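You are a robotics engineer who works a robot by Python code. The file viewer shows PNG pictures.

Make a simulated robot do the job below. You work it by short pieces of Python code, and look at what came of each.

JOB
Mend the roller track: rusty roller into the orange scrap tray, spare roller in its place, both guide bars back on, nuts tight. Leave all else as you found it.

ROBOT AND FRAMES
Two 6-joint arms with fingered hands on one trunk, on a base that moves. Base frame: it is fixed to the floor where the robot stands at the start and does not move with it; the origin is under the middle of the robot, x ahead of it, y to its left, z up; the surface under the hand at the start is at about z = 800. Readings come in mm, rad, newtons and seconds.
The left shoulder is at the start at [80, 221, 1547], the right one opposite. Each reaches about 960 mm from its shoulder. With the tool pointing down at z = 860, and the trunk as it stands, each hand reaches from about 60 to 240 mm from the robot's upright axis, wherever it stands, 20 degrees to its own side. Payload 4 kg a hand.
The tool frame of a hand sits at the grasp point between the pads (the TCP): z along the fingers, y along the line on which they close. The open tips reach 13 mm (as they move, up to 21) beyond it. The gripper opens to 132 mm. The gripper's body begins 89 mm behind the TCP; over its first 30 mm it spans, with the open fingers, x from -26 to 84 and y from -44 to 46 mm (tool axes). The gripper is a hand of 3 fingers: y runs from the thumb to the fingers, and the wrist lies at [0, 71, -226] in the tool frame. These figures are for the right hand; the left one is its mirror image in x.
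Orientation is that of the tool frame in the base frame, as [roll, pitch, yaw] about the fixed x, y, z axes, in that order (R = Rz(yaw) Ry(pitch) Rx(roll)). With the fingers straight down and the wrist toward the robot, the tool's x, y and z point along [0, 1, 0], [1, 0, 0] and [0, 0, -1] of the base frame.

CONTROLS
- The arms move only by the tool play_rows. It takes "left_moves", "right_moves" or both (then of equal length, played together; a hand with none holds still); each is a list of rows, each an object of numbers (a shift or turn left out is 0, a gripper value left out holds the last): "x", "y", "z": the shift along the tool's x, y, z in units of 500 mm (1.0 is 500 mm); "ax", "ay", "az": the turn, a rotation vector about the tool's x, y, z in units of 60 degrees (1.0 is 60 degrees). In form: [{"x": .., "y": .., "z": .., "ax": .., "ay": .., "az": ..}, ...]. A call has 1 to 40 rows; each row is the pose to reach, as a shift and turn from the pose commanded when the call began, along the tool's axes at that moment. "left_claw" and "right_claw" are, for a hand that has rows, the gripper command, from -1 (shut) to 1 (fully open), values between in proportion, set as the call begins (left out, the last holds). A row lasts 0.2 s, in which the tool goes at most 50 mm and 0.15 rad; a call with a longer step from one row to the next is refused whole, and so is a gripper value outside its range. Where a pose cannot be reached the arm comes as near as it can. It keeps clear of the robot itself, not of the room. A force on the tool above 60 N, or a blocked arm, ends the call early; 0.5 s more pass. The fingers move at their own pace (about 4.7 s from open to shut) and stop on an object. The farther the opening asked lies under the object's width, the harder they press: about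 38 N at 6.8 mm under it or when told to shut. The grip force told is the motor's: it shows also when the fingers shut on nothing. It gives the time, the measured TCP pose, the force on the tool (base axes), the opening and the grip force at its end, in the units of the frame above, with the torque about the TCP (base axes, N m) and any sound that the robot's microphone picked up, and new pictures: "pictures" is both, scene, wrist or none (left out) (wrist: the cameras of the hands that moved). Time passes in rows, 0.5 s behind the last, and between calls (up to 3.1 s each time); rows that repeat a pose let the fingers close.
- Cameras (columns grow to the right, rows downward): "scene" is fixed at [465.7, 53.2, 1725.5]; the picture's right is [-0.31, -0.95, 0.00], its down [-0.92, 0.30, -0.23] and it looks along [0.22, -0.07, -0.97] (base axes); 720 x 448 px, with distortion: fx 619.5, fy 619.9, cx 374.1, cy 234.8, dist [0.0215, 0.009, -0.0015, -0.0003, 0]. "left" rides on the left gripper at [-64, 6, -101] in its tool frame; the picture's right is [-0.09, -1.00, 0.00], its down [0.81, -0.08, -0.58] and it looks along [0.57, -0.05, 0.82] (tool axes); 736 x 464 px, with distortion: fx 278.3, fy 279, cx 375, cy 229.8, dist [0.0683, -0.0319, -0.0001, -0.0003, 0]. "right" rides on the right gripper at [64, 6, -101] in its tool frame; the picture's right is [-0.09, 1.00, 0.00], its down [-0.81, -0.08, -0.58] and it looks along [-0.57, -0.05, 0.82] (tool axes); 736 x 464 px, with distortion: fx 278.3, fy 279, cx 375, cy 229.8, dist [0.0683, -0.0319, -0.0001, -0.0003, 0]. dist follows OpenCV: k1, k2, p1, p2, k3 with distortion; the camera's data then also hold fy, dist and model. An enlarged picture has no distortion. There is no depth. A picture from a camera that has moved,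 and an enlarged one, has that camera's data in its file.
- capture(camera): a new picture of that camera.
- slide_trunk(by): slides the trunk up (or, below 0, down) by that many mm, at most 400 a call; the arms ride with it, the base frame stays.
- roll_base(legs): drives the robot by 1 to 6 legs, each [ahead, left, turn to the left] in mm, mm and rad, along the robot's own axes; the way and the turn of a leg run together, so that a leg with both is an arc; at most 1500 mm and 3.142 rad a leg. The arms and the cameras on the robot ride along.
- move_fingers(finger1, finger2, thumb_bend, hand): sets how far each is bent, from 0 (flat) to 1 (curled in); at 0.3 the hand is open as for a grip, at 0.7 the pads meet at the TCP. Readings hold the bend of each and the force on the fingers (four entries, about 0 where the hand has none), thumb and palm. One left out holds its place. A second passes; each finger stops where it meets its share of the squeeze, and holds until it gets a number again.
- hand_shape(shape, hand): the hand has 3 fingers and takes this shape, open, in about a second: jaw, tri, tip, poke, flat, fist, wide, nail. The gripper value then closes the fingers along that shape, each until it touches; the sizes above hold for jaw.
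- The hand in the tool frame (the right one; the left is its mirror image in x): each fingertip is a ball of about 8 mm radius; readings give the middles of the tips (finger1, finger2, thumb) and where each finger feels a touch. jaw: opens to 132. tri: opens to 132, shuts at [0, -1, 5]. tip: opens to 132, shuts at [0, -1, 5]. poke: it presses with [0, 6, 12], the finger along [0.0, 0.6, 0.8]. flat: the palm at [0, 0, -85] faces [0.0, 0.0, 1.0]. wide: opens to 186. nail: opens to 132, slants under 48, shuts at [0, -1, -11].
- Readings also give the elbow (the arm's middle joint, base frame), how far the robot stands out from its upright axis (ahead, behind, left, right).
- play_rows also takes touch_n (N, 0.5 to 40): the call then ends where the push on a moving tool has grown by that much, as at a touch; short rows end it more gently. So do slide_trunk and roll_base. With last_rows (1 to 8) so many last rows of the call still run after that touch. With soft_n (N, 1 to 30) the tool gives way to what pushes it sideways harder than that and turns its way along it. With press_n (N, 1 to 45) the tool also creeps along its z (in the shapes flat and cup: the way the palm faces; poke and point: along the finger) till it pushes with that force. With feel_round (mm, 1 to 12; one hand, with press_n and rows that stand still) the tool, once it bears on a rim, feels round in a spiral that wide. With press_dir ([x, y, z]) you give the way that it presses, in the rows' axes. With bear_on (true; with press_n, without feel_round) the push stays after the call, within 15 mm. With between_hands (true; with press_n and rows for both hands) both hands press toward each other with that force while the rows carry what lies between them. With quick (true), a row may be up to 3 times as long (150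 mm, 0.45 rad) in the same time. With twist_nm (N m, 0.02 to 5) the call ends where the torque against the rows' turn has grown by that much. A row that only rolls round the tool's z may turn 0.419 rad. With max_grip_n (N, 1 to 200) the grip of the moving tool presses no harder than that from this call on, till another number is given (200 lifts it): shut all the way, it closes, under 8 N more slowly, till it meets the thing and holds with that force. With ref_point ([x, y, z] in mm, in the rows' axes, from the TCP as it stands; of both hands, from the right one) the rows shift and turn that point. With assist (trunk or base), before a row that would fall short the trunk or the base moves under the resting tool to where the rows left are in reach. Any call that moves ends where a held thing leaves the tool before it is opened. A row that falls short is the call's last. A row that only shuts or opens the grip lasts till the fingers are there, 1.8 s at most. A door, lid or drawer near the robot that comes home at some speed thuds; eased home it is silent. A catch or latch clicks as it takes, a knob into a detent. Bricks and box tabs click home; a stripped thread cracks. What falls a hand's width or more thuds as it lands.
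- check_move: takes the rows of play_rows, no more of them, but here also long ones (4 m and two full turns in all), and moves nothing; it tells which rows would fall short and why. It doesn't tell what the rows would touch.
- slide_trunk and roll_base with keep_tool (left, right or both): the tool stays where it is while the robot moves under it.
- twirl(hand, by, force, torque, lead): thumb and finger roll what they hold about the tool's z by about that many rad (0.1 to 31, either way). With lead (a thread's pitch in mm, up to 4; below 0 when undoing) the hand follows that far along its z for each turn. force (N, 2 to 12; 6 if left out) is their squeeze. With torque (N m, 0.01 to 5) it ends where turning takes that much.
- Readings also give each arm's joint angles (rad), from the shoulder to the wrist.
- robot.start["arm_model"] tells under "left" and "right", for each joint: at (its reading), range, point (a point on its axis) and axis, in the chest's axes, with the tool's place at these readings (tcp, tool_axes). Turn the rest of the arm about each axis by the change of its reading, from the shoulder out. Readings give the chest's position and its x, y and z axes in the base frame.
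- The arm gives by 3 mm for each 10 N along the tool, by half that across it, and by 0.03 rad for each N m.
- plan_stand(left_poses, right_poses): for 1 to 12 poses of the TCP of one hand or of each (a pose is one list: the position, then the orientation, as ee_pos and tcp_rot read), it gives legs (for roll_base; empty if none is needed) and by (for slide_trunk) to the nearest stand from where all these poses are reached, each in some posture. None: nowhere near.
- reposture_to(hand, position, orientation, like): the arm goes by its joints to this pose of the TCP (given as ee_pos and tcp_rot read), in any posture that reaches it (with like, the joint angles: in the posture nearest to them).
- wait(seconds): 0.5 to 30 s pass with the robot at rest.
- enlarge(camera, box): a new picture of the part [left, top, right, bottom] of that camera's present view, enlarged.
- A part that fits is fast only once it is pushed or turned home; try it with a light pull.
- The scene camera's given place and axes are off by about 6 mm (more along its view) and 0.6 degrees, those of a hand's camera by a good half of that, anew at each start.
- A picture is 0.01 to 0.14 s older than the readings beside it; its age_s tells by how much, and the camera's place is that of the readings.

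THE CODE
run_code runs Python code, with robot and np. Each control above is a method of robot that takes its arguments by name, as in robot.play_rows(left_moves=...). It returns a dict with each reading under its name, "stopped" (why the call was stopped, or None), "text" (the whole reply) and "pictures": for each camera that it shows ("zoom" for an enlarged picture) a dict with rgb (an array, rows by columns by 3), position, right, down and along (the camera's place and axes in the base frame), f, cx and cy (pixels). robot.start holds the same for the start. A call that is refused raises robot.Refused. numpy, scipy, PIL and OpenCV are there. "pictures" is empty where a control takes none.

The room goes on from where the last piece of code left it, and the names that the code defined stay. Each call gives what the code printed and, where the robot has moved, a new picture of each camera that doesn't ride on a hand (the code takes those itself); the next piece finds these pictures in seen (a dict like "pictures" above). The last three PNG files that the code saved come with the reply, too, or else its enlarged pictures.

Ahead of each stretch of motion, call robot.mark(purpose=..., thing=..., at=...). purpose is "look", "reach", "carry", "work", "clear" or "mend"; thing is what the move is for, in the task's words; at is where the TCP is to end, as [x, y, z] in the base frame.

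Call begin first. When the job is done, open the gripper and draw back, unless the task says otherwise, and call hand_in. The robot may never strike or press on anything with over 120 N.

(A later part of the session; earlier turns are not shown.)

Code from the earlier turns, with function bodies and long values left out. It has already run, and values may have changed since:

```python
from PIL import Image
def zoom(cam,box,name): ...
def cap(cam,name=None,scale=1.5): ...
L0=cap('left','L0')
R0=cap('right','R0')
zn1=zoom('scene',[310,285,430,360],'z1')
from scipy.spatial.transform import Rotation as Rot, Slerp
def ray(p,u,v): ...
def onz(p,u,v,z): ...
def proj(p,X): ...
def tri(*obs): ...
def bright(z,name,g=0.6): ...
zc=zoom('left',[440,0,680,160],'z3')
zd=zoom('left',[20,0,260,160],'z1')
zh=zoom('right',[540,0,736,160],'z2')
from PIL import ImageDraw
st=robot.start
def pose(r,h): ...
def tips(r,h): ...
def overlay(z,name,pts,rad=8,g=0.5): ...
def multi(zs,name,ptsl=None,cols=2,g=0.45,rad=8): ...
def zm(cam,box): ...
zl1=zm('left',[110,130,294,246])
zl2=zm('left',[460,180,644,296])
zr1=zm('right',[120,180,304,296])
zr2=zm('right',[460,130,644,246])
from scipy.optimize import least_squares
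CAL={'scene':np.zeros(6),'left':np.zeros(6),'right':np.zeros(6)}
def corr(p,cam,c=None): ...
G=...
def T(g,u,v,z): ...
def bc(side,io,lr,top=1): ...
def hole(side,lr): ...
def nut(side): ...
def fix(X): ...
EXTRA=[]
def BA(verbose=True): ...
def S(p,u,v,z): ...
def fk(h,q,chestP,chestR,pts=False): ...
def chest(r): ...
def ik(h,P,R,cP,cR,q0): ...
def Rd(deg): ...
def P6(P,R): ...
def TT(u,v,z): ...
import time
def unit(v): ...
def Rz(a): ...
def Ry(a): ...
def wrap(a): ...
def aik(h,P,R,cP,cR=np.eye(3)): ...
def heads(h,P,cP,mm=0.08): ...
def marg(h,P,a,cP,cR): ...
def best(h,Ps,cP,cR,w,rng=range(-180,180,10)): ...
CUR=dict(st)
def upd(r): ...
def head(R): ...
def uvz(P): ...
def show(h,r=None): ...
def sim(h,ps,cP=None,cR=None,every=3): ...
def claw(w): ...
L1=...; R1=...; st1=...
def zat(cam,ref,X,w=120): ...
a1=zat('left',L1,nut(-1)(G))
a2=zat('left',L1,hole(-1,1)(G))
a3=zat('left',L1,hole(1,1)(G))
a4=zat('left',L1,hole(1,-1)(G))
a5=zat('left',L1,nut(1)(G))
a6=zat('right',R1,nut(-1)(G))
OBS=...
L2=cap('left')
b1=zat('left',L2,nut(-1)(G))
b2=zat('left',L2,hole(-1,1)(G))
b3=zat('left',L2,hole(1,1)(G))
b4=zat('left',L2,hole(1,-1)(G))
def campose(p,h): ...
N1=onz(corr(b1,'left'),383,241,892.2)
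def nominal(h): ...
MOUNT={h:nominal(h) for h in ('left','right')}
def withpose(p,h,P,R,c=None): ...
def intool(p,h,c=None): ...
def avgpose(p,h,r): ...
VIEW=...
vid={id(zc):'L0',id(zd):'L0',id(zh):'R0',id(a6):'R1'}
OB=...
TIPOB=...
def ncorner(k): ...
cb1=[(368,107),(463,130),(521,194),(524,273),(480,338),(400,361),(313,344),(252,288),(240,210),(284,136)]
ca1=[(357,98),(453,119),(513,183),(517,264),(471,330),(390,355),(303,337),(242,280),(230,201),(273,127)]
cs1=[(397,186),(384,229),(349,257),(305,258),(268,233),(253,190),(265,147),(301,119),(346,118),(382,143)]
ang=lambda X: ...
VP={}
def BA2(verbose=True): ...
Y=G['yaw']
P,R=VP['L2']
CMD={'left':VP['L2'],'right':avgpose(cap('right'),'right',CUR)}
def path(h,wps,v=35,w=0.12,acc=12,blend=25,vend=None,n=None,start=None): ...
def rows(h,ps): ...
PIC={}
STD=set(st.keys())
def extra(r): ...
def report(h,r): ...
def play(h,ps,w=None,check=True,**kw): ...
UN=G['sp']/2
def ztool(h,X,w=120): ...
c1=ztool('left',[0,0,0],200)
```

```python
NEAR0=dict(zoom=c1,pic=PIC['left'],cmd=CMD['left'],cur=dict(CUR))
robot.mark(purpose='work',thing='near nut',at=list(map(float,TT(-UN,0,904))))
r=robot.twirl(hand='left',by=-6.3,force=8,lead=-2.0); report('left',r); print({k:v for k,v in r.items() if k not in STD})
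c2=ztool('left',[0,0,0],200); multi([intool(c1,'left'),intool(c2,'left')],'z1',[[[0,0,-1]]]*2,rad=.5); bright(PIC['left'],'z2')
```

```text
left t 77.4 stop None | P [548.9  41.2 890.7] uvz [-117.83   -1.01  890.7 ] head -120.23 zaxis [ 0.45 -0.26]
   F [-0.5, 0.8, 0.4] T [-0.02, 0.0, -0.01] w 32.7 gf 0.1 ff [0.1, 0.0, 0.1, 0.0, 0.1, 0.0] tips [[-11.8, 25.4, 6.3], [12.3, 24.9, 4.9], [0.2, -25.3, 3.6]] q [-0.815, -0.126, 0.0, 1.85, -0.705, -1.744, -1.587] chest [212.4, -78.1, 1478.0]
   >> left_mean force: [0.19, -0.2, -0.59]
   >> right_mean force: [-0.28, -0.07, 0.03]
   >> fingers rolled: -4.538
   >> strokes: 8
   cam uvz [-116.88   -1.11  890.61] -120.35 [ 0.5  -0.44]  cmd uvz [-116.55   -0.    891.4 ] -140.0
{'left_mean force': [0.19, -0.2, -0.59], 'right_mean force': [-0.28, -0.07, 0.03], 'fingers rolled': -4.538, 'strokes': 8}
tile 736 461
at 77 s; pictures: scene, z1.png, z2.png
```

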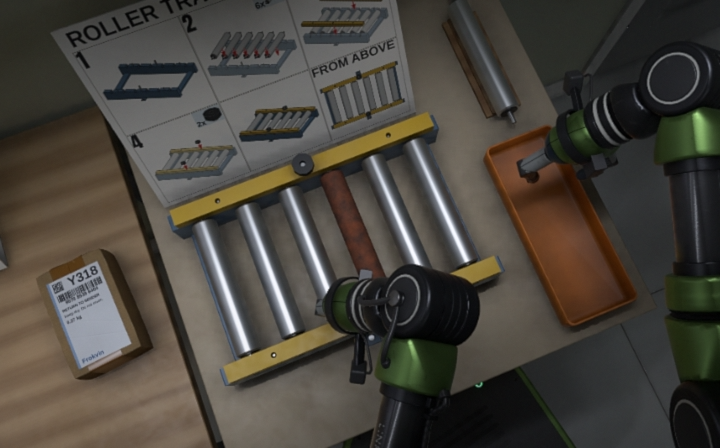

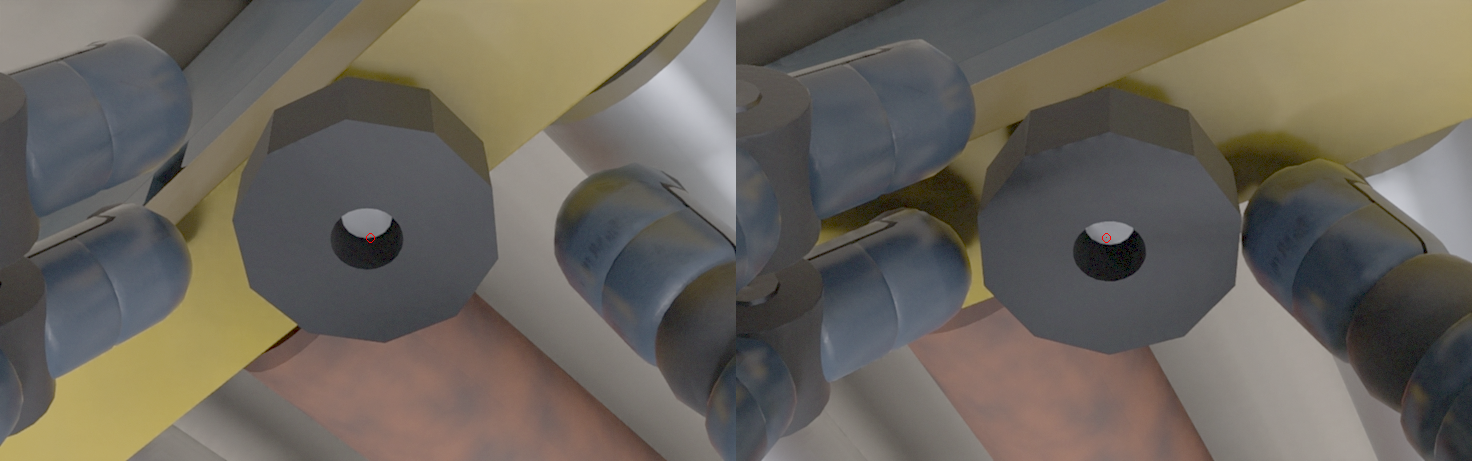

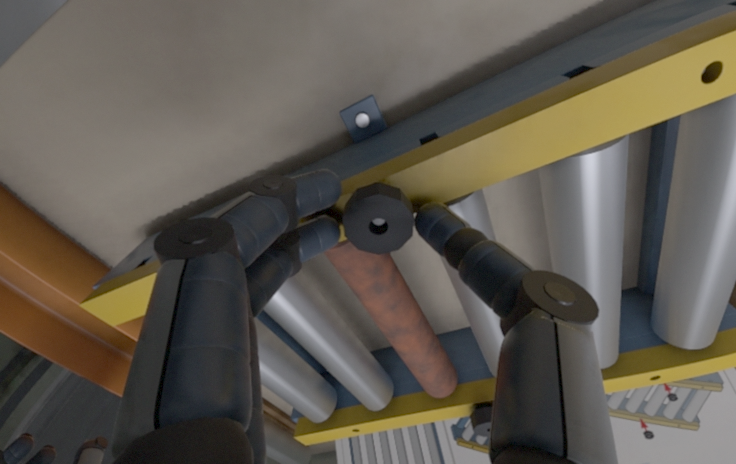

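```python
from scipy.ndimage import map_coordinates, gaussian_filter
def projN(p,X):
    c=(np.asarray(X)-p['position'])@np.array([p['right'],p['down'],p['along']]).T
    x,y=c[:,0]/c[:,2],c[:,1]/c[:,2]
    if p.get('dist') is not None:
        k1,k2,p1,p2,k3=p['dist']; r2=x*x+y*y; s=1+k1*r2+k2*r2*r2+k3*r2**3
        x,y=x*s+2*p1*x*y+p2*(r2+2*x*x), y*s+p1*(r2+2*y*y)+2*p2*x*y
    return np.c_[p['cx']+p['f']*x,p['cy']+p.get('fy',p['f'])*y]
def nutmodel(x,cam):
    c=np.array(x[:3]); R=Rot.from_rotvec([x[4],x[5],0]).as_matrix() if len(x)>4 else np.eye(3)
    A=[];B=[]
    k=np.arange(11)*np.pi/5+x[3]; C=16*np.c_[np.cos(k),np.sin(k),0*k]
    for i in range(10):
        for t in np.linspace(.12,.88,7): p=C[i]+t*(C[i+1]-C[i]); A.append(p);B.append(p+.01*(C[i+1]-C[i]))
    for a in np.linspace(0,2*np.pi,20,endpoint=False):
        A.append([4.3*np.cos(a),4.3*np.sin(a),0]);B.append([4.3*np.cos(a+.01),4.3*np.sin(a+.01),0])
    return np.array(A)@R.T+c,np.array(B)@R.T+c
def prep(z,s=1.2): return np.stack([gaussian_filter((z['rgb'][...,i]/255.)**.5,s) for i in range(3)])
def samp(I,uv): return np.stack([map_coordinates(I[i],[uv[...,1],uv[...,0]],order=1,mode='nearest') for i in range(3)],-1)
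def edges(cam,model,x):
    A,B=model(x,cam); a=projN(cam,A); t=projN(cam,B)-a; t/=np.linalg.norm(t,axis=1)[:,None]; return a,np.c_[-t[:,1],t[:,0]]
def rapid(cam,model,x,I,rs=(14,8,4,3),prior=None):
    x=np.array(x,float)
    for r_ in rs:
        a,n=edges(cam,model,x); s=np.arange(-r_-1,r_+1.01,.25)
        V=samp(I,a[:,None]+s[None,:,None]*n[:,None]); g=np.linalg.norm(V[:,8:]-V[:,:-8],axis=-1); ss=s[4:-4]
        j=np.argmax(g*np.exp(-.5*(ss/(1.5*r_))**2),1); tg=a+ss[j][:,None]*n; gm=g[np.arange(len(j)),j]; w=np.minimum(gm/.03,1)
        f=lambda x:np.r_[w*np.sum((edges(cam,model,x)[0]-tg)*n,1),prior(x) if prior else []]
        o=least_squares(f,x,loss='cauchy',f_scale=max(.7,r_/5),max_nfev=15); x=o.x
    a,n=edges(cam,model,x); g=np.linalg.norm(samp(I,a+n)-samp(I,a-n),axis=-1)
    return x,float(np.mean(np.minimum(g/.03,1)))
def findnut(z,guess,h='left',tilt=False,draw=None):
    cam=intool(z,h); I=prep(z); best=None
    for dx,dy in ((0,0),(2,0),(-2,0),(0,2),(0,-2)):
        for a in np.arange(3)*np.pi/15:
            x,s=rapid(cam,nutmodel,np.r_[np.array(guess)+[dx,dy,0],a],I)
            if best is None or s>best[1]: best=(x,s)
        if best[1]>.8: break
    x,s=best
    if tilt: x,s=rapid(cam,nutmodel,np.r_[x,0,0],I,rs=(6,4,3))
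    if draw:
        im=Image.fromarray((255*(z['rgb']/255.)**.5).astype(np.uint8)); d=ImageDraw.Draw(im)
        for u,v in edges(cam,nutmodel,x)[0]: d.point([round(u),round(v)],fill=(255,0,0))
        im.save(draw+'.png')
    x[3]=np.degrees(x[3])%36; x[4:]=np.degrees(x[4:]); return x,round(s,2)
t0=time.time()
print(findnut(c1,[0,0,-1],draw='z1'),findnut(c2,[0,0,-1],draw='z2'),time.time()-t0)
print(findnut(c1,[0,0,-1],tilt=True),findnut(c2,[0,0,-1],tilt=True))
print(r['text'])
```

```text
(array([ 0.07,  0.5 , -1.21, 22.25]), 0.98) (array([ 1.31, -0.41, -1.88, 30.15]), 0.98) 0.7531907558441162
(array([ 0.15,  0.49, -1.08, 22.19,  0.22,  0.25]), 0.98) (array([ 1.07, -0.38, -2.25, 30.13,  0.17, -0.66]), 0.97)
clock: 77.4
left_ee_pos: [548.9, 41.2, 890.7]
left_tcp_rot: [3.141, -0.009, -0.455]
left_wrist_force: [-0.5, 0.8, 0.4]
left_mean force: [0.19, -0.2, -0.59]
left_torque: [-0.02, 0.0, -0.01]
left_gripper_width: 32.7
left_gripper_force: 0.1
left_shape: tip
left_bend: [0.6, 0.6, 0.6]
left_finger forces: [0.1, 0.0, 0.1, 0.0, 0.1, 0.0]
left_fingertips: [[-11.8, 25.4, 6.3], [12.3, 24.9, 4.9], [0.2, -25.3, 3.6]]
left_joint angles: [-0.815, -0.126, 0.0, 1.85, -0.705, -1.744, -1.587]
left_elbow: [221.2, 162.4, 1104.5]
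right_ee_pos: [653.6, -268.1, 918.3]
right_tcp_rot: [3.139, 0.0, -0.1]
right_wrist_force: [-0.2, -0.6, 0.1]
right_mean force: [-0.28, -0.07, 0.03]
right_torque: [-0.01, 0.01, -0.01]
right_gripper_width: 49.0
right_gripper_force: 0.0
right_shape: jaw
right_bend: [0.55, 0.55, 0.55]
right_finger forces: [0.0, 0.0, 0.0, 0.1, 0.0, 0.1]
right_fingertips: [[12.2, 32.5, 5.8], [-11.6, 32.0, 5.2], [-0.1, -34.1, 4.6]]
right_joint angles: [0.48, -0.187, 0.0, 1.99, 0.716, -1.822, 1.628]
right_elbow: [312.7, -261.3, 1103.0]
trunk travel left (down, up): [-731.0, 109.0]
robot x, y, heading: [210.3, -76.6, 0.256]
stands out: [465.0, 290.0, 321.0, 428.0]
chest position: [212.4, -78.1, 1478.0]
chest axes: [[0.9667, 0.2558, -0.0012], [-0.2558, 0.9667, 0.0005], [0.0013, -0.0002, 1.0]]
fingers rolled: -4.538
strokes: 8
at 77 s; pictures: z1.png, z2.png
```

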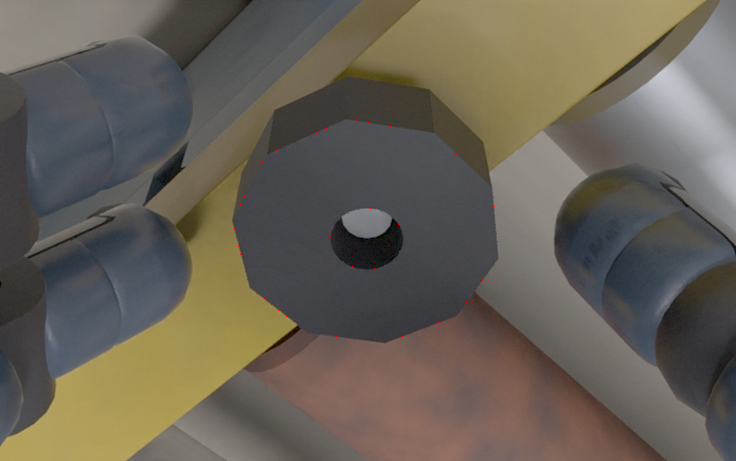

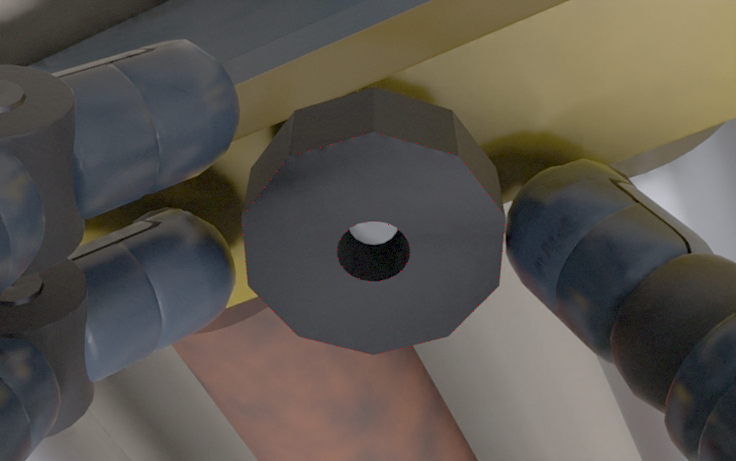

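```python
def rollposes(P0,P1,a0,a1,step):
    n=int(np.ceil(abs(np.radians(a1-a0))/step+1.0)); w=np.ones(n); w[0]=w[-1]=.5; s=np.cumsum(w)/w.sum()
    return [(P0+(P1-P0)*t,Rd(a0+(a1-a0)*t)) for t in s]
def qplay(h,ps,w=None,**kw):
    if w is not None: kw[h+'_claw']=claw(w)
    r=robot.play_rows(**{h+'_moves':rows(h,ps)},pictures='wrist',**kw); upd(r); PIC[h]=r['pictures'][h]
    CMD[h]=avgpose(PIC[h],h,r) if r['stopped'] else ps[-1]
    return r
NX=[np.array([0,0,-1.,0])]
def nutline(tag,r,h='left'):
    z=ztool(h,[0,0,0],200); x,s=findnut(z,NX[0][:3]); PIC['nz']=z
    if s>.7: NX[0]=x
    P,R=avgpose(PIC[h],h,r)
    print(tag,'t',r['clock'],r['stopped'] or '','pose',uvz(P),round(head(R)-Y,1),np.degrees(R[:2,2]),'cmd',uvz(CMD[h][0]),'F',r[h+'_wrist_force'],'Tz',r[h+'_torque'][2],'w',r[h+'_gripper_width'],'gf',r[h+'_gripper_force'],'nut',x,s)
    for l in r['text'].split('\n'):
        k=l.split(':')[0]
        if k not in STD and 'joints allow' not in l and 'right_' not in l: print('   >>',l)
    return x,s,P,R
CMD['left']=avgpose(PIC['left'],'left',CUR); P,R=CMD['left']
C=P+R@np.array([1.3,-.4,-1.9+1.0]); print(uvz(C))
ps=path('left',[(C,Y-184)],w=0.145,acc=20)
print(robot.check_move(left_moves=rows('left',ps+rollposes(C,C,Y-184,Y-104,.145)))['text'])
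r=qplay('left',ps,w=38); nutline('back',r)
C1=C+[0,0,2*80/360+1.2]
r=qplay('left',[CMD['left']]+rollposes(C,C1,Y-184,Y-104,.145),w=18,max_grip_n=12); nutline('turn',r); show('left')
bright(PIC['nz'],'z1')
```

```text
[-116.04   -1.37  891.57]
every row is in reach
left fingertips at the last pose, as now bent (base frame): [[535.0, 19.0, 885.0], [558.0, 15.0, 886.0], [555.0, 67.0, 887.0]]
back t 79.9  pose [-115.55    0.68  892.2 ] -184.1 [0.06 0.  ] cmd [-116.04   -1.37  891.57] F [0.5, 0.4, 0.9] Tz -0.01 w 36.5 gf 0.1 nut [ 0.68  0.28 -0.48  2.48] 0.98
turn t 83.7  pose [-117.15   -0.46  892.05] -104.4 [ 0.09 -0.08] cmd [-116.04   -1.37  893.21] F [-0.9, 2.5, -1.0] Tz -0.02 w 24.0 gf 12.5 nut [ 0.69  0.5  -0.52  6.02] 0.92
   >> left_touch: [[-9.2, 13.4, 5.1], [7.7, 15.7, 5.2], [0.6, -15.2, 3.7]]
left t 83.7 stop None | P [549.6  41.8 891.8] uvz [-117.09   -0.47  891.8 ] head -104.3 zaxis [ 0.1  -0.11]
   F [-0.9, 2.5, -1.0] T [0.04, -0.02, -0.02] w 24.0 gf 12.5 ff [6.0, 4.1, 0.0, 0.0, 11.7, 0.0] tips [[-12.0, 18.3, 5.3], [12.4, 19.7, 5.5], [0.2, -21.0, 3.8]] q [-0.801, -0.07, 0.0, 1.799, -0.696, -1.923, -1.389] chest [212.7, -77.5, 1478.0]
at 84 s; pictures: scene, z1.png
```

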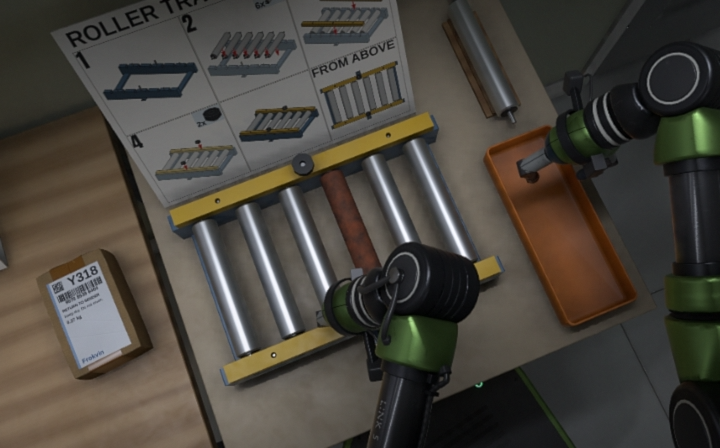

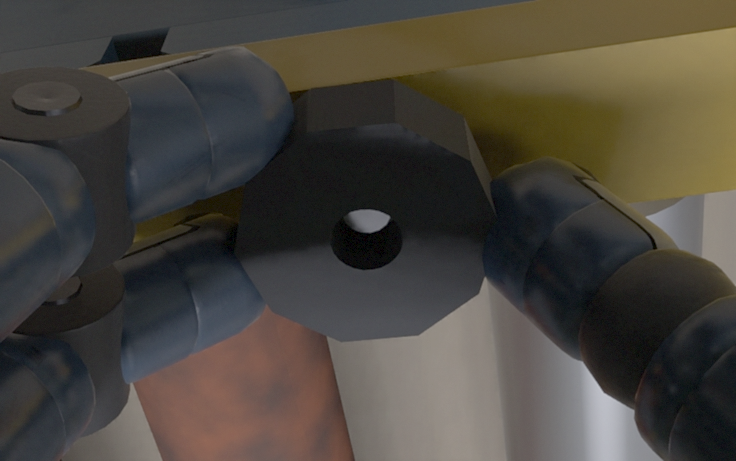

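```python
def studdepth(z,x,rs=3.1):
    cam=intool(z,'left'); I=prep(z,1.0); ds=np.arange(2,13,.05); o=[]
    a=np.radians(np.linspace(-25,25,11)-5)
    for d in ds:
        X=np.c_[x[0]+rs*np.cos(a),x[1]+rs*np.sin(a),0*a+x[2]+d]; uv=projN(cam,X)
        o.append(np.mean(samp(I,uv-[0,1])-samp(I,uv+[0,1])))
    return round(float(ds[np.argmax(o)]),2),round(float(np.max(o)),3)
for z in (c1,c2,PIC['nz']): print(studdepth(z,findnut(z,[0,0,-1])[0]))
TURN={'near':np.degrees(4.538)+80}
def undo_stroke(key,a0,a1,pitch=2.0,pull=1.5,ztar=-0.8):
    global C
    C=C+[0,0,pitch*(a1-a0)/360]
    P0,R0=CMD['left']
    r=qplay('left',[CMD['left'],(C,R0)]+rollposes(C,C,Y+a1,Y+a0,.3),w=40); x,s,P,R=nutline('back',r); print('      stud',studdepth(PIC['nz'],x),'turned',TURN[key])
    if r['stopped'] or s<.7 or np.hypot(x[0],x[1])>3: return False
    C=C+0.5*(R@np.array([x[0]-.3,x[1]-.5,x[2]-ztar]))
    r=qplay('left',[CMD['left']]+rollposes(C,C+[0,0,pitch*(a1-a0)/360+pull],Y+a0,Y+a1,.145),w=18,max_grip_n=12); x,s,P,R=nutline('turn',r)
    TURN[key]+=a1-a0; print('      stud',studdepth(PIC['nz'],x),'turned',TURN[key])
    return not r['stopped']
for i in range(3):
    if not undo_stroke('near',-184,-104): break
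bright(PIC['nz'],'z1')
```

```text
(4.95, 0.22)
(6.1, 0.25)
(6.35, 0.235)
back t 86.8  pose [-115.49   -0.27  891.78] 175.8 [ 0.14 -0.36] cmd [-116.04   -1.37  892.01] F [0.0, 0.2, 0.2] Tz -0.02 w 39.2 gf 0.1 nut [ 0.16  0.53 -0.51 33.91] 0.98
      stud (6.3, 0.198) turned 340.0082474303676
turn t 90.4  pose [-116.2     0.11  891.98] -104.2 [0.25 0.08] cmd [-116.05   -1.3   893.81] F [2.6, 3.1, -3.4] Tz -0.04 w 24.7 gf 11.6 nut [ 0.23  0.72 -0.59 34.31] 0.92
   >> left_touch: [[-8.9, 14.7, 5.4], [9.5, 13.3, 5.0], [-1.4, -14.7, 3.7]]
      stud (6.65, 0.197) turned 420.0082474303676
back t 93.5  pose [-115.08    0.54  892.21] -184.1 [ 0.29 -0.32] cmd [-116.05   -1.3   892.31] F [-1.0, 0.6, -0.1] Tz 0.02 w 39.6 gf 0.1 nut [ 0.83  0.4  -0.11 26.3 ] 0.98
      stud (6.65, 0.2) turned 420.0082474303676
turn t 97.1  pose [-116.08    0.04  892.21] -104.1 [ 0.25 -0.03] cmd [-116.01   -1.57  893.91] F [0.9, 2.1, 0.5] Tz -0.04 w 25.8 gf 12.4 nut [ 0.13  0.55 -1.21 25.86] 0.88
   >> left_touch: [[-6.7, 14.9, 5.5], [8.7, 13.1, 3.9], [-0.4, -15.5, 3.3]]
      stud (6.9, 0.173) turned 500.0082474303676
back t 100.2  pose [-114.5    -0.73  892.53] -184.1 [ 0.01 -0.13] cmd [-116.01   -1.57  892.41] F [-0.8, 0.2, 0.4] Tz 0.0 w 40.8 gf 0.1 nut [ 0.14  0.51 -1.1  17.7 ] 0.99
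      stud (6.85, 0.189) turned 500.0082474303676
turn t 104.2  pose [-115.11    0.14  892.89] -104.3 [ 0.16 -0.16] cmd [-116.01   -1.49  894.51] F [-2.4, 1.1, -1.3] Tz -0.06 w 24.7 gf 12.0 nut [ 0.05  0.62 -0.71 19.04] 0.87
   >> left_touch: [[-8.5, 14.8, 4.9], [7.2, 14.3, 4.6], [-0.2, -13.1, 3.0]]
      stud (7.2, 0.163) turned 580.0082474303676
at 104 s; pictures: scene, z1.png
```

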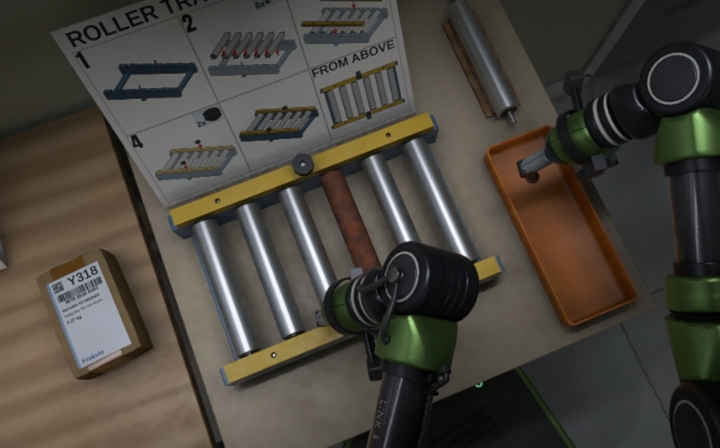

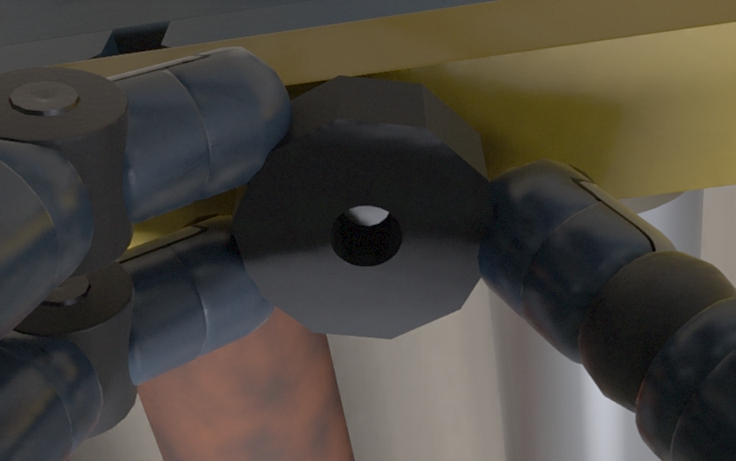

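```python
SD=[]
def undo_stroke(key,a0,a1,pitch=1.25,pull=1.5,ztar=-0.8,aprev=None):
    global C
    C=C+[0,0,pitch*(a1-a0)/360]
    P0,R0=CMD['left']; ap=(head(R0)-Y+270)%360-270
    r=qplay('left',[CMD['left'],(C,R0)]+rollposes(C,C,Y+ap,Y+a0,.32),w=37); x,s,P,R=nutline('back',r); d0=studdepth(PIC['nz'],x)
    if r['stopped'] or s<.7 or np.hypot(x[0],x[1])>3: return False
    C=C+0.5*(R@np.array([x[0]-.3,x[1]-.5,x[2]-ztar]))
    ps=rollposes(CMD['left'][0],CMD['left'][0],Y+a0,Y+a1,.24)
    r=qplay('left',[CMD['left']]+ps+[(C+[0,0,pitch*(a1-a0)/360+pull],ps[-1][1])],w=18,max_grip_n=12); x,s,P,R=nutline('turn',r); d1=studdepth(PIC['nz'],x)
    TURN[key]+=a1-a0; print('      stud',d0,d1,'turned',round(TURN[key])); SD.append((TURN[key],d0,d1))
    return not r['stopped'] and d1[0]-d0[0]<pitch*(a1-a0)/360+.45 and d1[1]>.04 and np.linalg.norm(r['left_wrist_force'])<15
STD|={'left_touch','right_touch'}
for i in range(12):
    if not undo_stroke('near',-186,-102): break
bright(PIC['nz'],'z1'); bright(PIC['left'],'z2')
```

```text
back t 107.3  pose [-116.82   -0.3   892.93] 174.1 [ 0.12 -0.17] cmd [-116.01   -1.49  892.85] F [0.8, 0.3, 0.1] Tz 0.02 w 37.3 gf 0.0 nut [ 0.31 -0.16 -0.75  9.29] 0.99
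turn t 110.6  pose [-115.86   -0.46  892.15] -102.0 [-0.05 -0.01] cmd [-115.68   -1.53  894.62] F [-1.1, 2.7, -3.0] Tz 0.01 w 23.9 gf 12.3 nut [ 0.37  0.16 -0.93 11.86] 0.9
      stud (7.1, 0.194) (7.5, 0.127) turned 664
back t 113.7  pose [-115.78   -0.91  892.7 ] 174.0 [ 0.16 -0.19] cmd [-115.68   -1.53  893.12] F [-0.1, 0.3, 0.6] Tz 0.0 w 37.7 gf 0.1 nut [ 0.24  0.09 -1.12  0.1 ] 0.99
turn t 116.9  pose [-116.24    0.72  892.4 ] -102.4 [ 0.15 -0.02] cmd [-115.47   -1.52  895.08] F [-0.6, 3.1, -3.6] Tz -0.03 w 26.5 gf 12.0 nut [ 0.28  0.7  -1.31  2.74] 0.91
      stud (7.45, 0.189) (7.8, 0.106) turned 748
back t 120.2  pose [-114.49   -1.32  893.25] 173.9 [ 0.08 -0.1 ] cmd [-115.47   -1.52  893.58] F [0.8, -0.4, 0.5] Tz -0.01 w 37.5 gf 0.2 nut [-0.24  0.85 -0.47 26.88] 1.0
turn t 123.4  pose [-116.38    0.13  893.3 ] -102.0 [-0.02  0.09] cmd [-115.62   -1.23  895.2 ] F [-0.1, 2.8, -3.2] Tz -0.04 w 25.1 gf 12.5 nut [ 0.15  0.42 -1.14 26.1 ] 0.88
      stud (7.7, 0.191) (8.05, 0.1) turned 832
back t 126.5  pose [-115.7    -0.14  893.04] 174.0 [ 0.21 -0.09] cmd [-115.62   -1.23  893.7 ] F [0.8, 0.0, -0.2] Tz 0.03 w 35.0 gf 0.1 nut [ 0.65  0.61 -1.37 14.27] 1.0
turn t 129.6  pose [-115.      0.16  893.73] -102.0 [ 0.24 -0.02] cmd [-115.69   -1.4   895.78] F [-1.3, 1.9, -3.4] Tz -0.06 w 24.3 gf 11.8 nut [ 0.32  0.77 -1.41 16.02] 0.9
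      stud (7.95, 0.181) (8.4, 0.092) turned 916
back t 133.1  pose [-114.71   -0.9   894.02] 174.0 [-0.05  0.01] cmd [-115.69   -1.4   894.28] F [0.5, -0.9, 0.0] Tz 0.02 w 36.0 gf 0.1 nut [-0.06  0.64 -1.03  3.92] 0.99
turn t 136.2  pose [-115.62    0.01  894.  ] -102.0 [ 0.13 -0.04] cmd [-115.74   -1.21  896.19] F [0.9, 1.9, -4.9] Tz -0.04 w 25.5 gf 11.6 nut [-0.01  0.84 -1.03  7.99] 0.92
      stud (8.25, 0.185) (8.7, 0.06) turned 1000
back t 139.6  pose [-115.94   -0.84  895.49] 173.9 [ 0.12 -0.09] cmd [-115.74   -1.21  894.69] F [0.1, -0.1, 0.3] Tz 0.0 w 37.4 gf 0.0 nut [-0.17  0.24 -0.77 32.17] 0.98
turn t 142.8  pose [-115.26   -0.19  893.96] -102.3 [-0.2  -0.05] cmd [-115.59   -0.99  896.46] F [1.1, 0.6, -4.0] Tz -0.02 w 25.9 gf 12.0 nut [-0.04  0.15 -1.19 31.48] 0.92
      stud (8.6, 0.176) (9.0, 0.05) turned 1084
back t 146.3  pose [-115.46    0.24  894.5 ] 173.9 [0.23 0.  ] cmd [-115.59   -0.99  894.96] F [0.5, 0.1, 0.4] Tz -0.03 w 36.9 gf 0.0 nut [ 0.79  0.47 -0.37 19.83] 0.98
turn t 149.4  pose [-115.89    0.3   895.35] -102.0 [0.16 0.02] cmd [-115.6    -1.24  896.54] F [-1.4, 2.0, -4.8] Tz -0.04 w 24.7 gf 12.0 nut [ 0.67  0.57 -0.5  20.71] 0.9
      stud (8.8, 0.174) (9.4, 0.068) turned 1168
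back t 152.9  pose [-115.88    0.72  893.99] 173.8 [-0.  0.] cmd [-115.6    -1.24  895.04] F [0.0, 0.2, 0.2] Tz -0.01 w 37.4 gf 0.0 nut [ 0.79  0.34 -1.24  8.27] 0.99
turn t 156.2  pose [-116.81    0.4   894.91] -101.9 [-0.02 -0.27] cmd [-115.54   -1.49  897.05] F [-0.8, 2.5, -4.7] Tz -0.04 w 23.8 gf 12.0 nut [ 0.56  0.35 -0.88 11.28] 0.92
      stud (9.15, 0.183) (9.6, 0.041) turned 1252
back t 159.7  pose [-114.88   -1.45  894.51] 174.0 [ 0.22 -0.2 ] cmd [-115.54   -1.49  895.55] F [-0.3, 0.0, -0.2] Tz -0.06 w 36.9 gf 0.0 nut [-0.22  0.57 -0.59 35.35] 0.97
turn t 162.8  pose [-115.98    0.01  895.71] -102.1 [0.33 0.15] cmd [-115.55   -1.23  897.24] F [1.2, 3.4, -2.7] Tz -0.04 w 25.6 gf 12.4 nut [ 0.18  0.89 -0.41  0.99] 0.92
      stud (9.5, 0.181) (10.0, 0.023) turned 1336
at 163 s; pictures: scene, z1.png, z2.png
```

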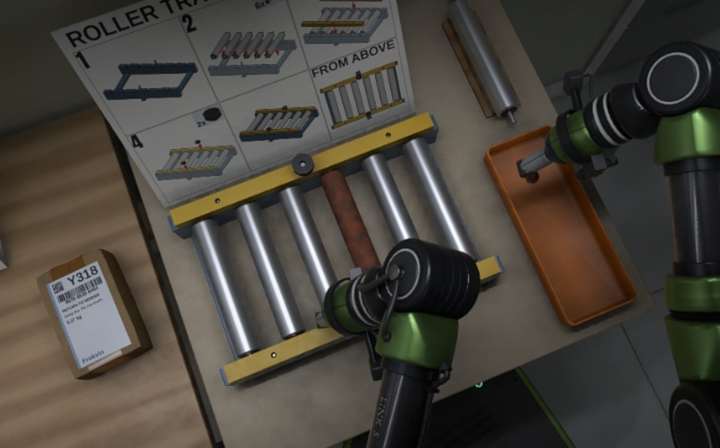

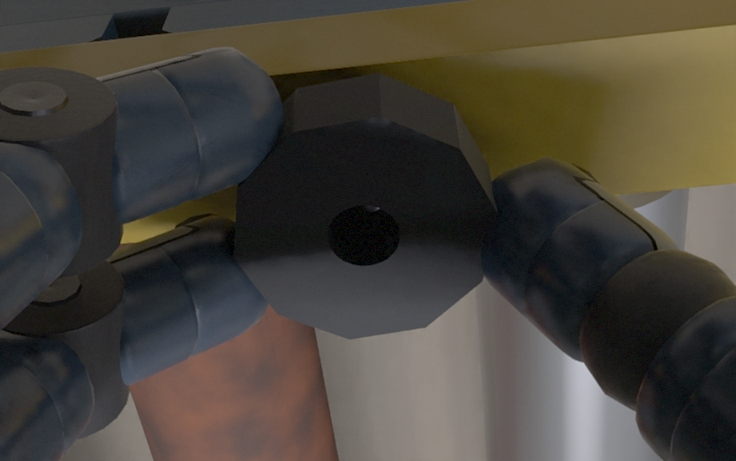

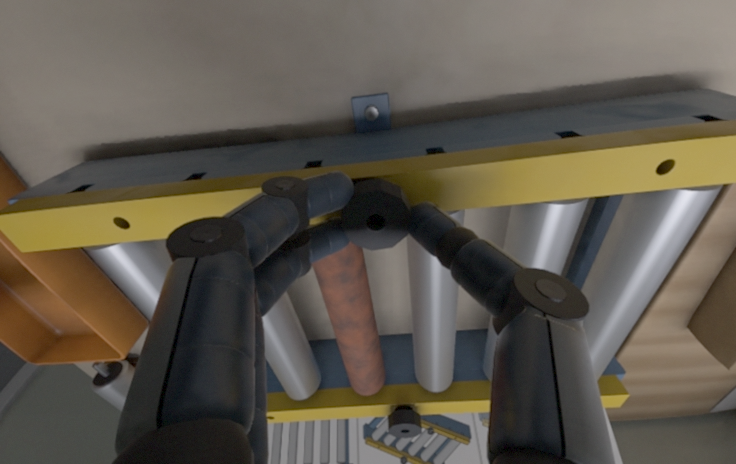

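```python
def undo_stroke(key,a0,a1,pitch=1.25,pull=1.7,ztar=-0.8):
    global C
    C=C+[0,0,pitch*(a1-a0)/360]
    P0,R0=CMD['left']; ap=(head(R0)-Y+270)%360-270
    r=qplay('left',[CMD['left'],(C,R0)]+rollposes(C,C,Y+ap,Y+a0,.32),w=37); x,s,P,R=nutline('back',r)
    if r['stopped'] or s<.7 or np.hypot(x[0],x[1])>3: return False
    C=C+0.4*(R@np.array([x[0]-.3,x[1]-.5,x[2]-ztar]))
    ps=rollposes(CMD['left'][0],CMD['left'][0],Y+a0,Y+a1,.24)
    r=qplay('left',[CMD['left']]+ps+([(C+[0,0,pitch*(a1-a0)/360+pull],ps[-1][1])] if pull else []),w=18,max_grip_n=12); x,s,P,R=nutline('turn',r)
    TURN[key]+=a1-a0; print('      turned',round(TURN[key]))
    return not r['stopped'] and (r['left_wrist_force'][2]<-1.7 or not pull) and np.linalg.norm(r['left_wrist_force'])<15
for i in range(14):
    if not undo_stroke('near',-186,-102): break
bright(PIC['nz'],'z1'); bright(PIC['left'],'z2')
```

```text
back t 165.7  pose [-114.55   -0.18  895.96] 173.8 [ 0.01 -0.08] cmd [-115.55   -1.23  895.74] F [0.2, 0.4, 0.5] Tz 0.0 w 37.0 gf 0.1 nut [ 1.22  0.85 -0.53 24.86] 1.0
turn t 168.7  pose [-115.76   -0.85  896.88] -101.9 [0.06 0.06] cmd [-115.73   -1.58  897.62] F [-1.4, 2.2, -5.2] Tz -0.03 w 24.5 gf 12.4 nut [ 0.84  0.54 -0.17 24.77] 0.9
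      turned 1420
back t 172.1  pose [-114.87    0.08  895.95] 173.7 [ 0.19 -0.29] cmd [-115.73   -1.58  895.92] F [-0.8, -0.9, -0.5] Tz 0.01 w 38.0 gf 0.1 nut [ 0.91  1.03 -0.73 12.32] 0.99
turn t 175.2  pose [-115.97    0.8   896.97] -102.1 [0.31 0.12] cmd [-115.97   -1.8   897.89] F [-1.4, 2.9, 0.0] Tz 0.01 w 24.8 gf 12.0 nut [ 1.81  0.8   0.79 13.17] 0.87
      turned 1504
at 175 s; pictures: scene, z1.png, z2.png
```

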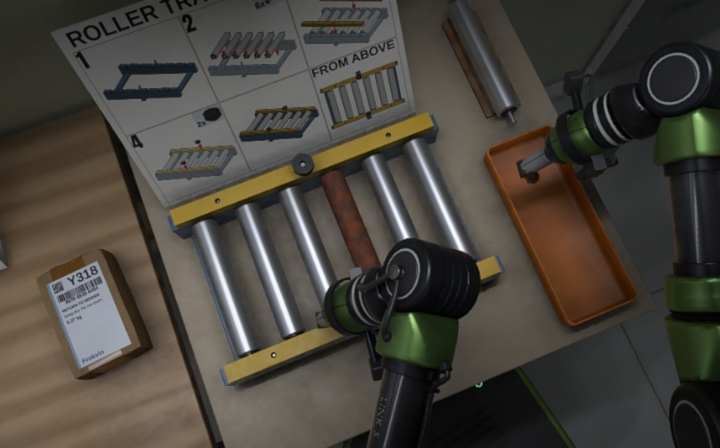

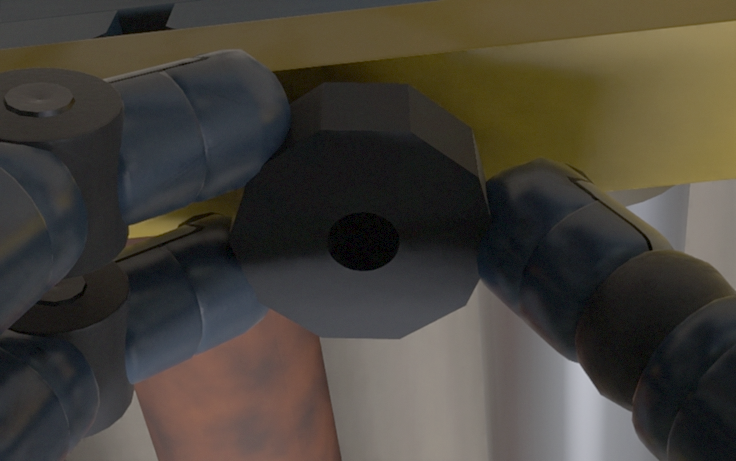

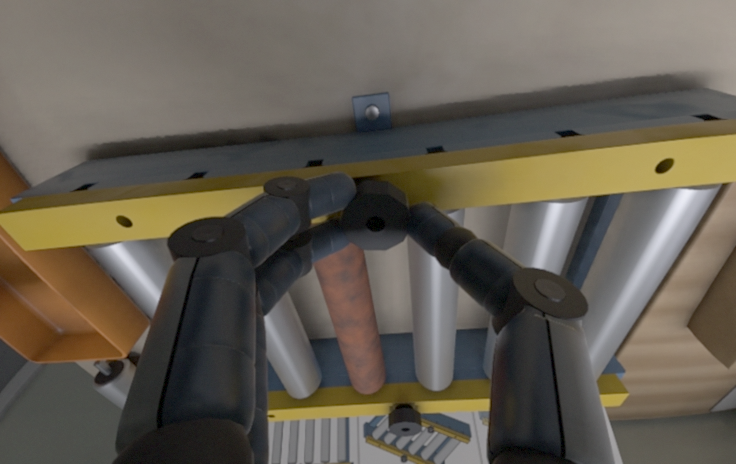

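```python
print(findnut(PIC['nz'],[0,0,0],tilt=True))
P0,R0=CMD['left']
r=qplay('left',[(P0+[0,.5*t,4*t],R0) for t in (.5,1)],touch_n=5); x,s,P,R=nutline('pull',r); print(findnut(PIC['nz'],x[:3],tilt=True)); print(r['left_touch'])
bright(PIC['nz'],'z1')
```

```text
(array([ 0.7 ,  0.89, -0.97, 13.33,  0.16, -2.3 ]), 0.89)
pull t 176.3  pose [-115.31   -0.05  900.91] -102.3 [0.26 0.01] cmd [-115.93   -1.3   901.89] F [-0.1, 1.3, 0.1] Tz -0.01 w 24.7 gf 8.0 nut [ 1.2   1.23 -0.06 12.8 ] 0.91
(array([ 0.69,  1.33, -0.85, 13.08,  1.22, -1.41]), 0.92)
[[-7.6, 13.7, 5.2], [8.6, 14.9, 5.7], [0.3, -13.5, 3.7]]
at 176 s; pictures: scene, z1.png
```

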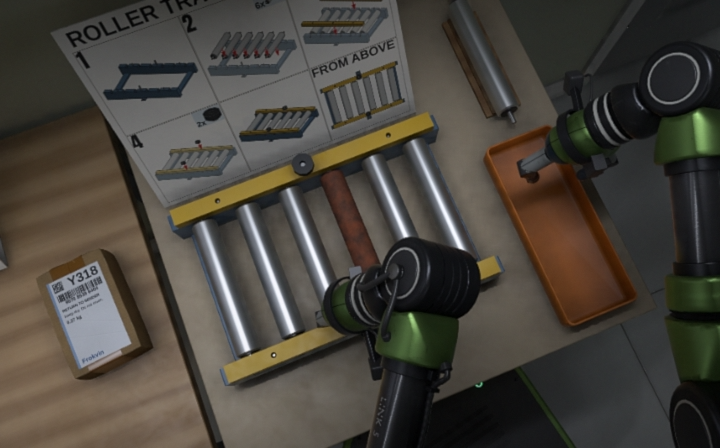

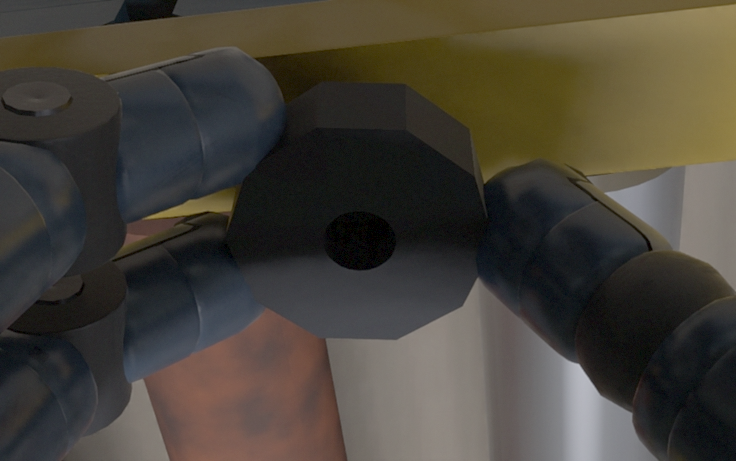

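```python
NEAR_FREE=dict(cmd=CMD['left'],pic=PIC['left'],z=PIC['nz'],C=C.copy())
SPOT={'near':(-178,75,-112),'far':(-178,-75,-112)}
u,v,a=SPOT['near']
P0=CMD['left'][0]
ps=path('left',[(np.r_[P0[:2],919],Y-104),(TT(-150,45,916),Y-113),(TT(u,v,895),Y+a),(TT(u,v,826),Y+a)],v=28,acc=8,blend=[7,30,25])
sim('left',ps,every=2)
robot.mark(purpose='carry',thing='near nut',at=list(map(float,TT(u,v,818))))
r=play('left',ps); x,s,P,R=nutline('above',r)
r=play('left',[(TT(u,v,z),Rd(Y+a)) for z in np.arange(824.5,812,-1.5)],touch_n=2.5); x,s,P,R=nutline('down',r); print(findnut(PIC['nz'],x[:3],tilt=True))
bright(PIC['nz'],'z1'); bright(PIC['left'],'z2')
```

```text
0 [-115.93   -1.3   907.15] -103 (array([-0.79, -0.05,  0.  ,  1.82, -0.71, -1.97, -1.4 ]), 0.04, 220)
2 [-129.94   17.74  917.77] -108 (array([-0.77, -0.12,  0.  ,  1.92, -0.72, -1.92, -1.51]), 0.09, 248)
4 [-161.84   57.65  907.06] -113 (array([-0.72, -0.27,  0.  ,  2.03, -0.72, -1.8 , -1.58]), 0.21, 276)
6 [-178.     75.    864.34] -112 (array([-0.69, -0.33,  0.  ,  1.95, -0.7 , -1.68, -1.5 ]), 0.32, 254)
8 [-178.     75.    831.26] -112 (array([-0.69, -0.32,  0.  ,  1.84, -0.7 , -1.61, -1.44]), 0.4, 227)
9 [-178.   75.  826.] -112 (array([-0.69, -0.32,  0.  ,  1.83, -0.7 , -1.6 , -1.43]), 0.41, 222)
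left t 179.0 stop None | P [483.3 112.2 826.1] uvz [-178.11   74.56  826.1 ] head -112.26 zaxis [0.06 0.2 ]
   F [-0.3, 0.7, 1.1] T [0.0, 0.0, -0.01] w 24.6 gf 8.8 ff [3.6, 4.5, 0.0, 0.0, 7.1, 0.1] tips [[-11.6, 18.8, 5.2], [12.4, 20.7, 5.4], [-0.1, -19.9, 3.9]] q [-0.712, -0.328, 0.0, 1.836, -0.695, -1.613, -1.424] chest [212.0, -77.9, 1478.2]
   cam uvz [-177.48   76.55  825.79] -112.21 [0.04 0.26]  cmd uvz [-178.   75.  826.] -112.0
above t 179.0  pose [-177.79   75.55  825.94] -112.2 [0.05 0.23] cmd [-178.   75.  826.] F [-0.3, 0.7, 1.1] Tz -0.01 w 24.6 gf 8.8 nut [ 1.51  1.22  0.24 13.93] 0.87
left t 181.4 stop stopped in row 9 (left hand): the force on the tool changed by as much as was asked; the commanded pose now lies on the row's line, as far along as the tool got | P [483.4 114.4 814.4] uvz [-177.85   76.74  814.4 ] head -112.26 zaxis [0.06 0.2 ]
   F [-0.4, 0.2, 0.2] T [-0.02, -0.01, -0.03] w 25.5 gf 10.2 ff [4.1, 5.8, 0.0, 0.0, 8.6, 0.0] tips [[-11.6, 18.8, 5.2], [11.9, 19.1, 5.2], [0.4, -19.8, 3.6]] q [-0.707, -0.323, 0.0, 1.803, -0.695, -1.587, -1.408] chest [212.1, -77.9, 1478.1]
   >> stopped in row 9 (left hand): the force on the tool changed by as much as was asked; the commanded pose now lies on the row's line, as far along as the tool got
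   cam uvz [-176.64   77.17  816.27] -112.27 [0.11 0.18]  cmd uvz [-177.24   76.96  815.34] -112.27
down t 181.4 stopped in row 9 (left hand): the force on the tool changed by as much as was asked; the commanded pose now lies on the row's line, as far along as the tool got pose [-177.24   76.96  815.34] -112.3 [0.08 0.19] cmd [-177.24   76.96  815.34] F [-0.4, 0.2, 0.2] Tz -0.03 w 25.5 gf 10.2 nut [ 0.44  1.17 -1.47 13.54] 0.86
   >> stopped in row 9 (left hand): the force on the tool changed by as much as was asked; the commanded pose now lies on the row's line, as far along as the tool got
(array([ 0.25,  1.18, -1.76, 13.48,  0.12, -0.46]), 0.86)
at 181 s; pictures: scene, z1.png, z2.png
```

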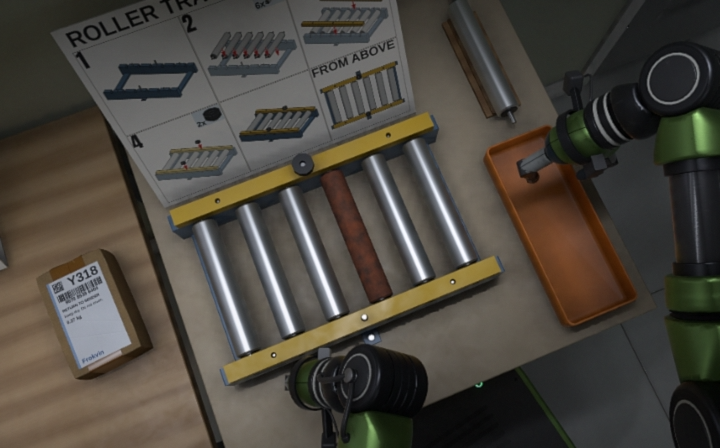

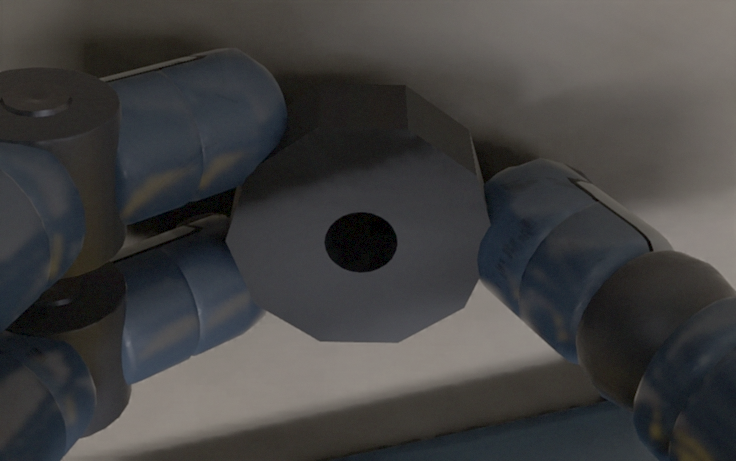

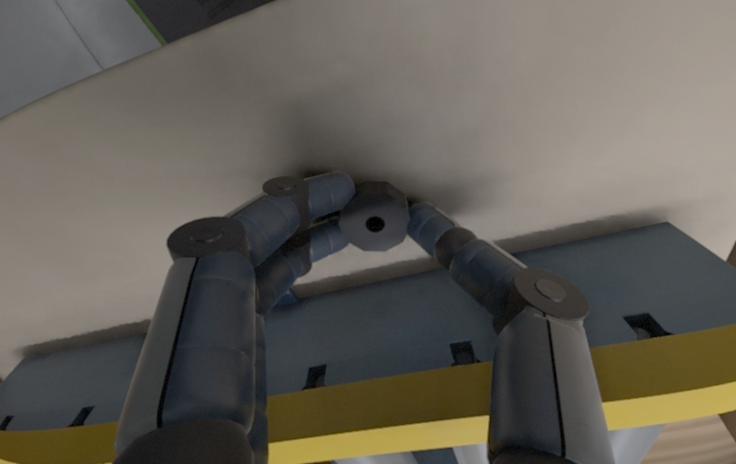

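```python
NUTPUT={'near':dict(cmd=CMD['left'],x=x)}
u,v,a=SPOT['near']; P0=CMD['left'][0]
print([(a_,round(marg('left',TT(UN,0,892),a_,*chest(CUR)),2)) for a_ in (-188,-184,-180,-100,-70,-60,-50)])
ps=[CMD['left']]+path('left',[(np.r_[P0[:2],912],Y-116),(TT(0,35,925),Y-150),(TT(UN,0,922),Y-184)],v=35,acc=10,blend=[22,60])
sim('left',ps,every=2)
robot.mark(purpose='reach',thing='far nut',at=list(map(float,TT(UN,0,891.4))))
r=play('left',ps,w=42)
z=ztool('left',[0,0,30],160); x,s=findnut(z,[0,0,30],draw='z1'); print(x,s); P,R=avgpose(PIC['left'],'left',r); print(uvz(P+R@x[:3]),uvz(CMD['left'][0]+R@x[:3]))
bright(PIC['left'],'z2')
```

```text
[(-188, np.float64(0.01)), (-184, np.float64(0.1)), (-180, np.float64(0.2)), (-100, np.float64(0.38)), (-70, np.float64(0.16)), (-60, np.float64(0.08)), (-50, np.float64(0.02))]
0 [-177.24   76.96  815.34] -112 (array([-0.69, -0.32,  0.  ,  1.79, -0.7 , -1.57, -1.42]), 0.44, 213)
2 [-177.24   76.96  838.91] -113 (array([-0.69, -0.33,  0.  ,  1.87, -0.7 , -1.61, -1.48]), 0.4, 234)
4 [-176.29   76.73  899.74] -116 (array([-0.69, -0.34,  0.  ,  2.06, -0.71, -1.72, -1.62]), 0.29, 286)
6 [-116.13   62.49  916.48] -128 (array([-0.63, -0.22,  0.  ,  2.01, -0.69, -1.6 , -1.87]), 0.41, 270)
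8 [-49.39  46.69 921.38] -141 (array([-0.58, -0.07,  0.  ,  1.88, -0.61, -1.45, -2.1 ]), 0.55, 237)
10 [ 12.    31.14 924.3 ] -154 (array([-0.53,  0.06,  0.  ,  1.75, -0.5 , -1.31, -2.33]), 0.67, 202)
12 [ 59.67  17.08 923.46] -167 (array([-0.49,  0.16,  0.  ,  1.62, -0.36, -1.17, -2.58]), 0.42, 170)
14 [100.68   4.77 922.41] -179 (array([-0.46,  0.26,  0.  ,  1.48, -0.21, -1.07, -2.82]), 0.19, 139)
16 [116.55   0.   922.  ] -184 (array([-0.45,  0.31,  0.  ,  1.42, -0.15, -1.03, -2.91]), 0.09, 127)
left t 186.2 stop None | P [783.1  60.6 923.7] uvz [117.16   1.35 923.7 ] head -183.66 zaxis [-0.15 -0.4 ]
   F [-0.1, 0.0, -0.9] T [0.0, -0.01, 0.0] w 43.3 gf 0.2 ff [0.0, 0.0, 0.1, 0.0, 0.1, 0.0] tips [[-11.6, 29.0, 5.5], [11.6, 28.9, 5.6], [0.4, -30.4, 2.7]] q [-0.456, 0.295, 0.0, 1.445, -0.147, -1.056, -2.908] chest [213.3, -76.9, 1478.4]
   cam uvz [116.29   2.21 924.54] -183.74 [-0.12 -0.31]  cmd uvz [116.55   0.   922.  ] -184.0
[ 1.24 -1.31 32.09 14.39] 0.98
[117.86   0.26 892.03] [117.69  -1.52 889.92]
at 186 s; pictures: scene, z1.png, z2.png
```

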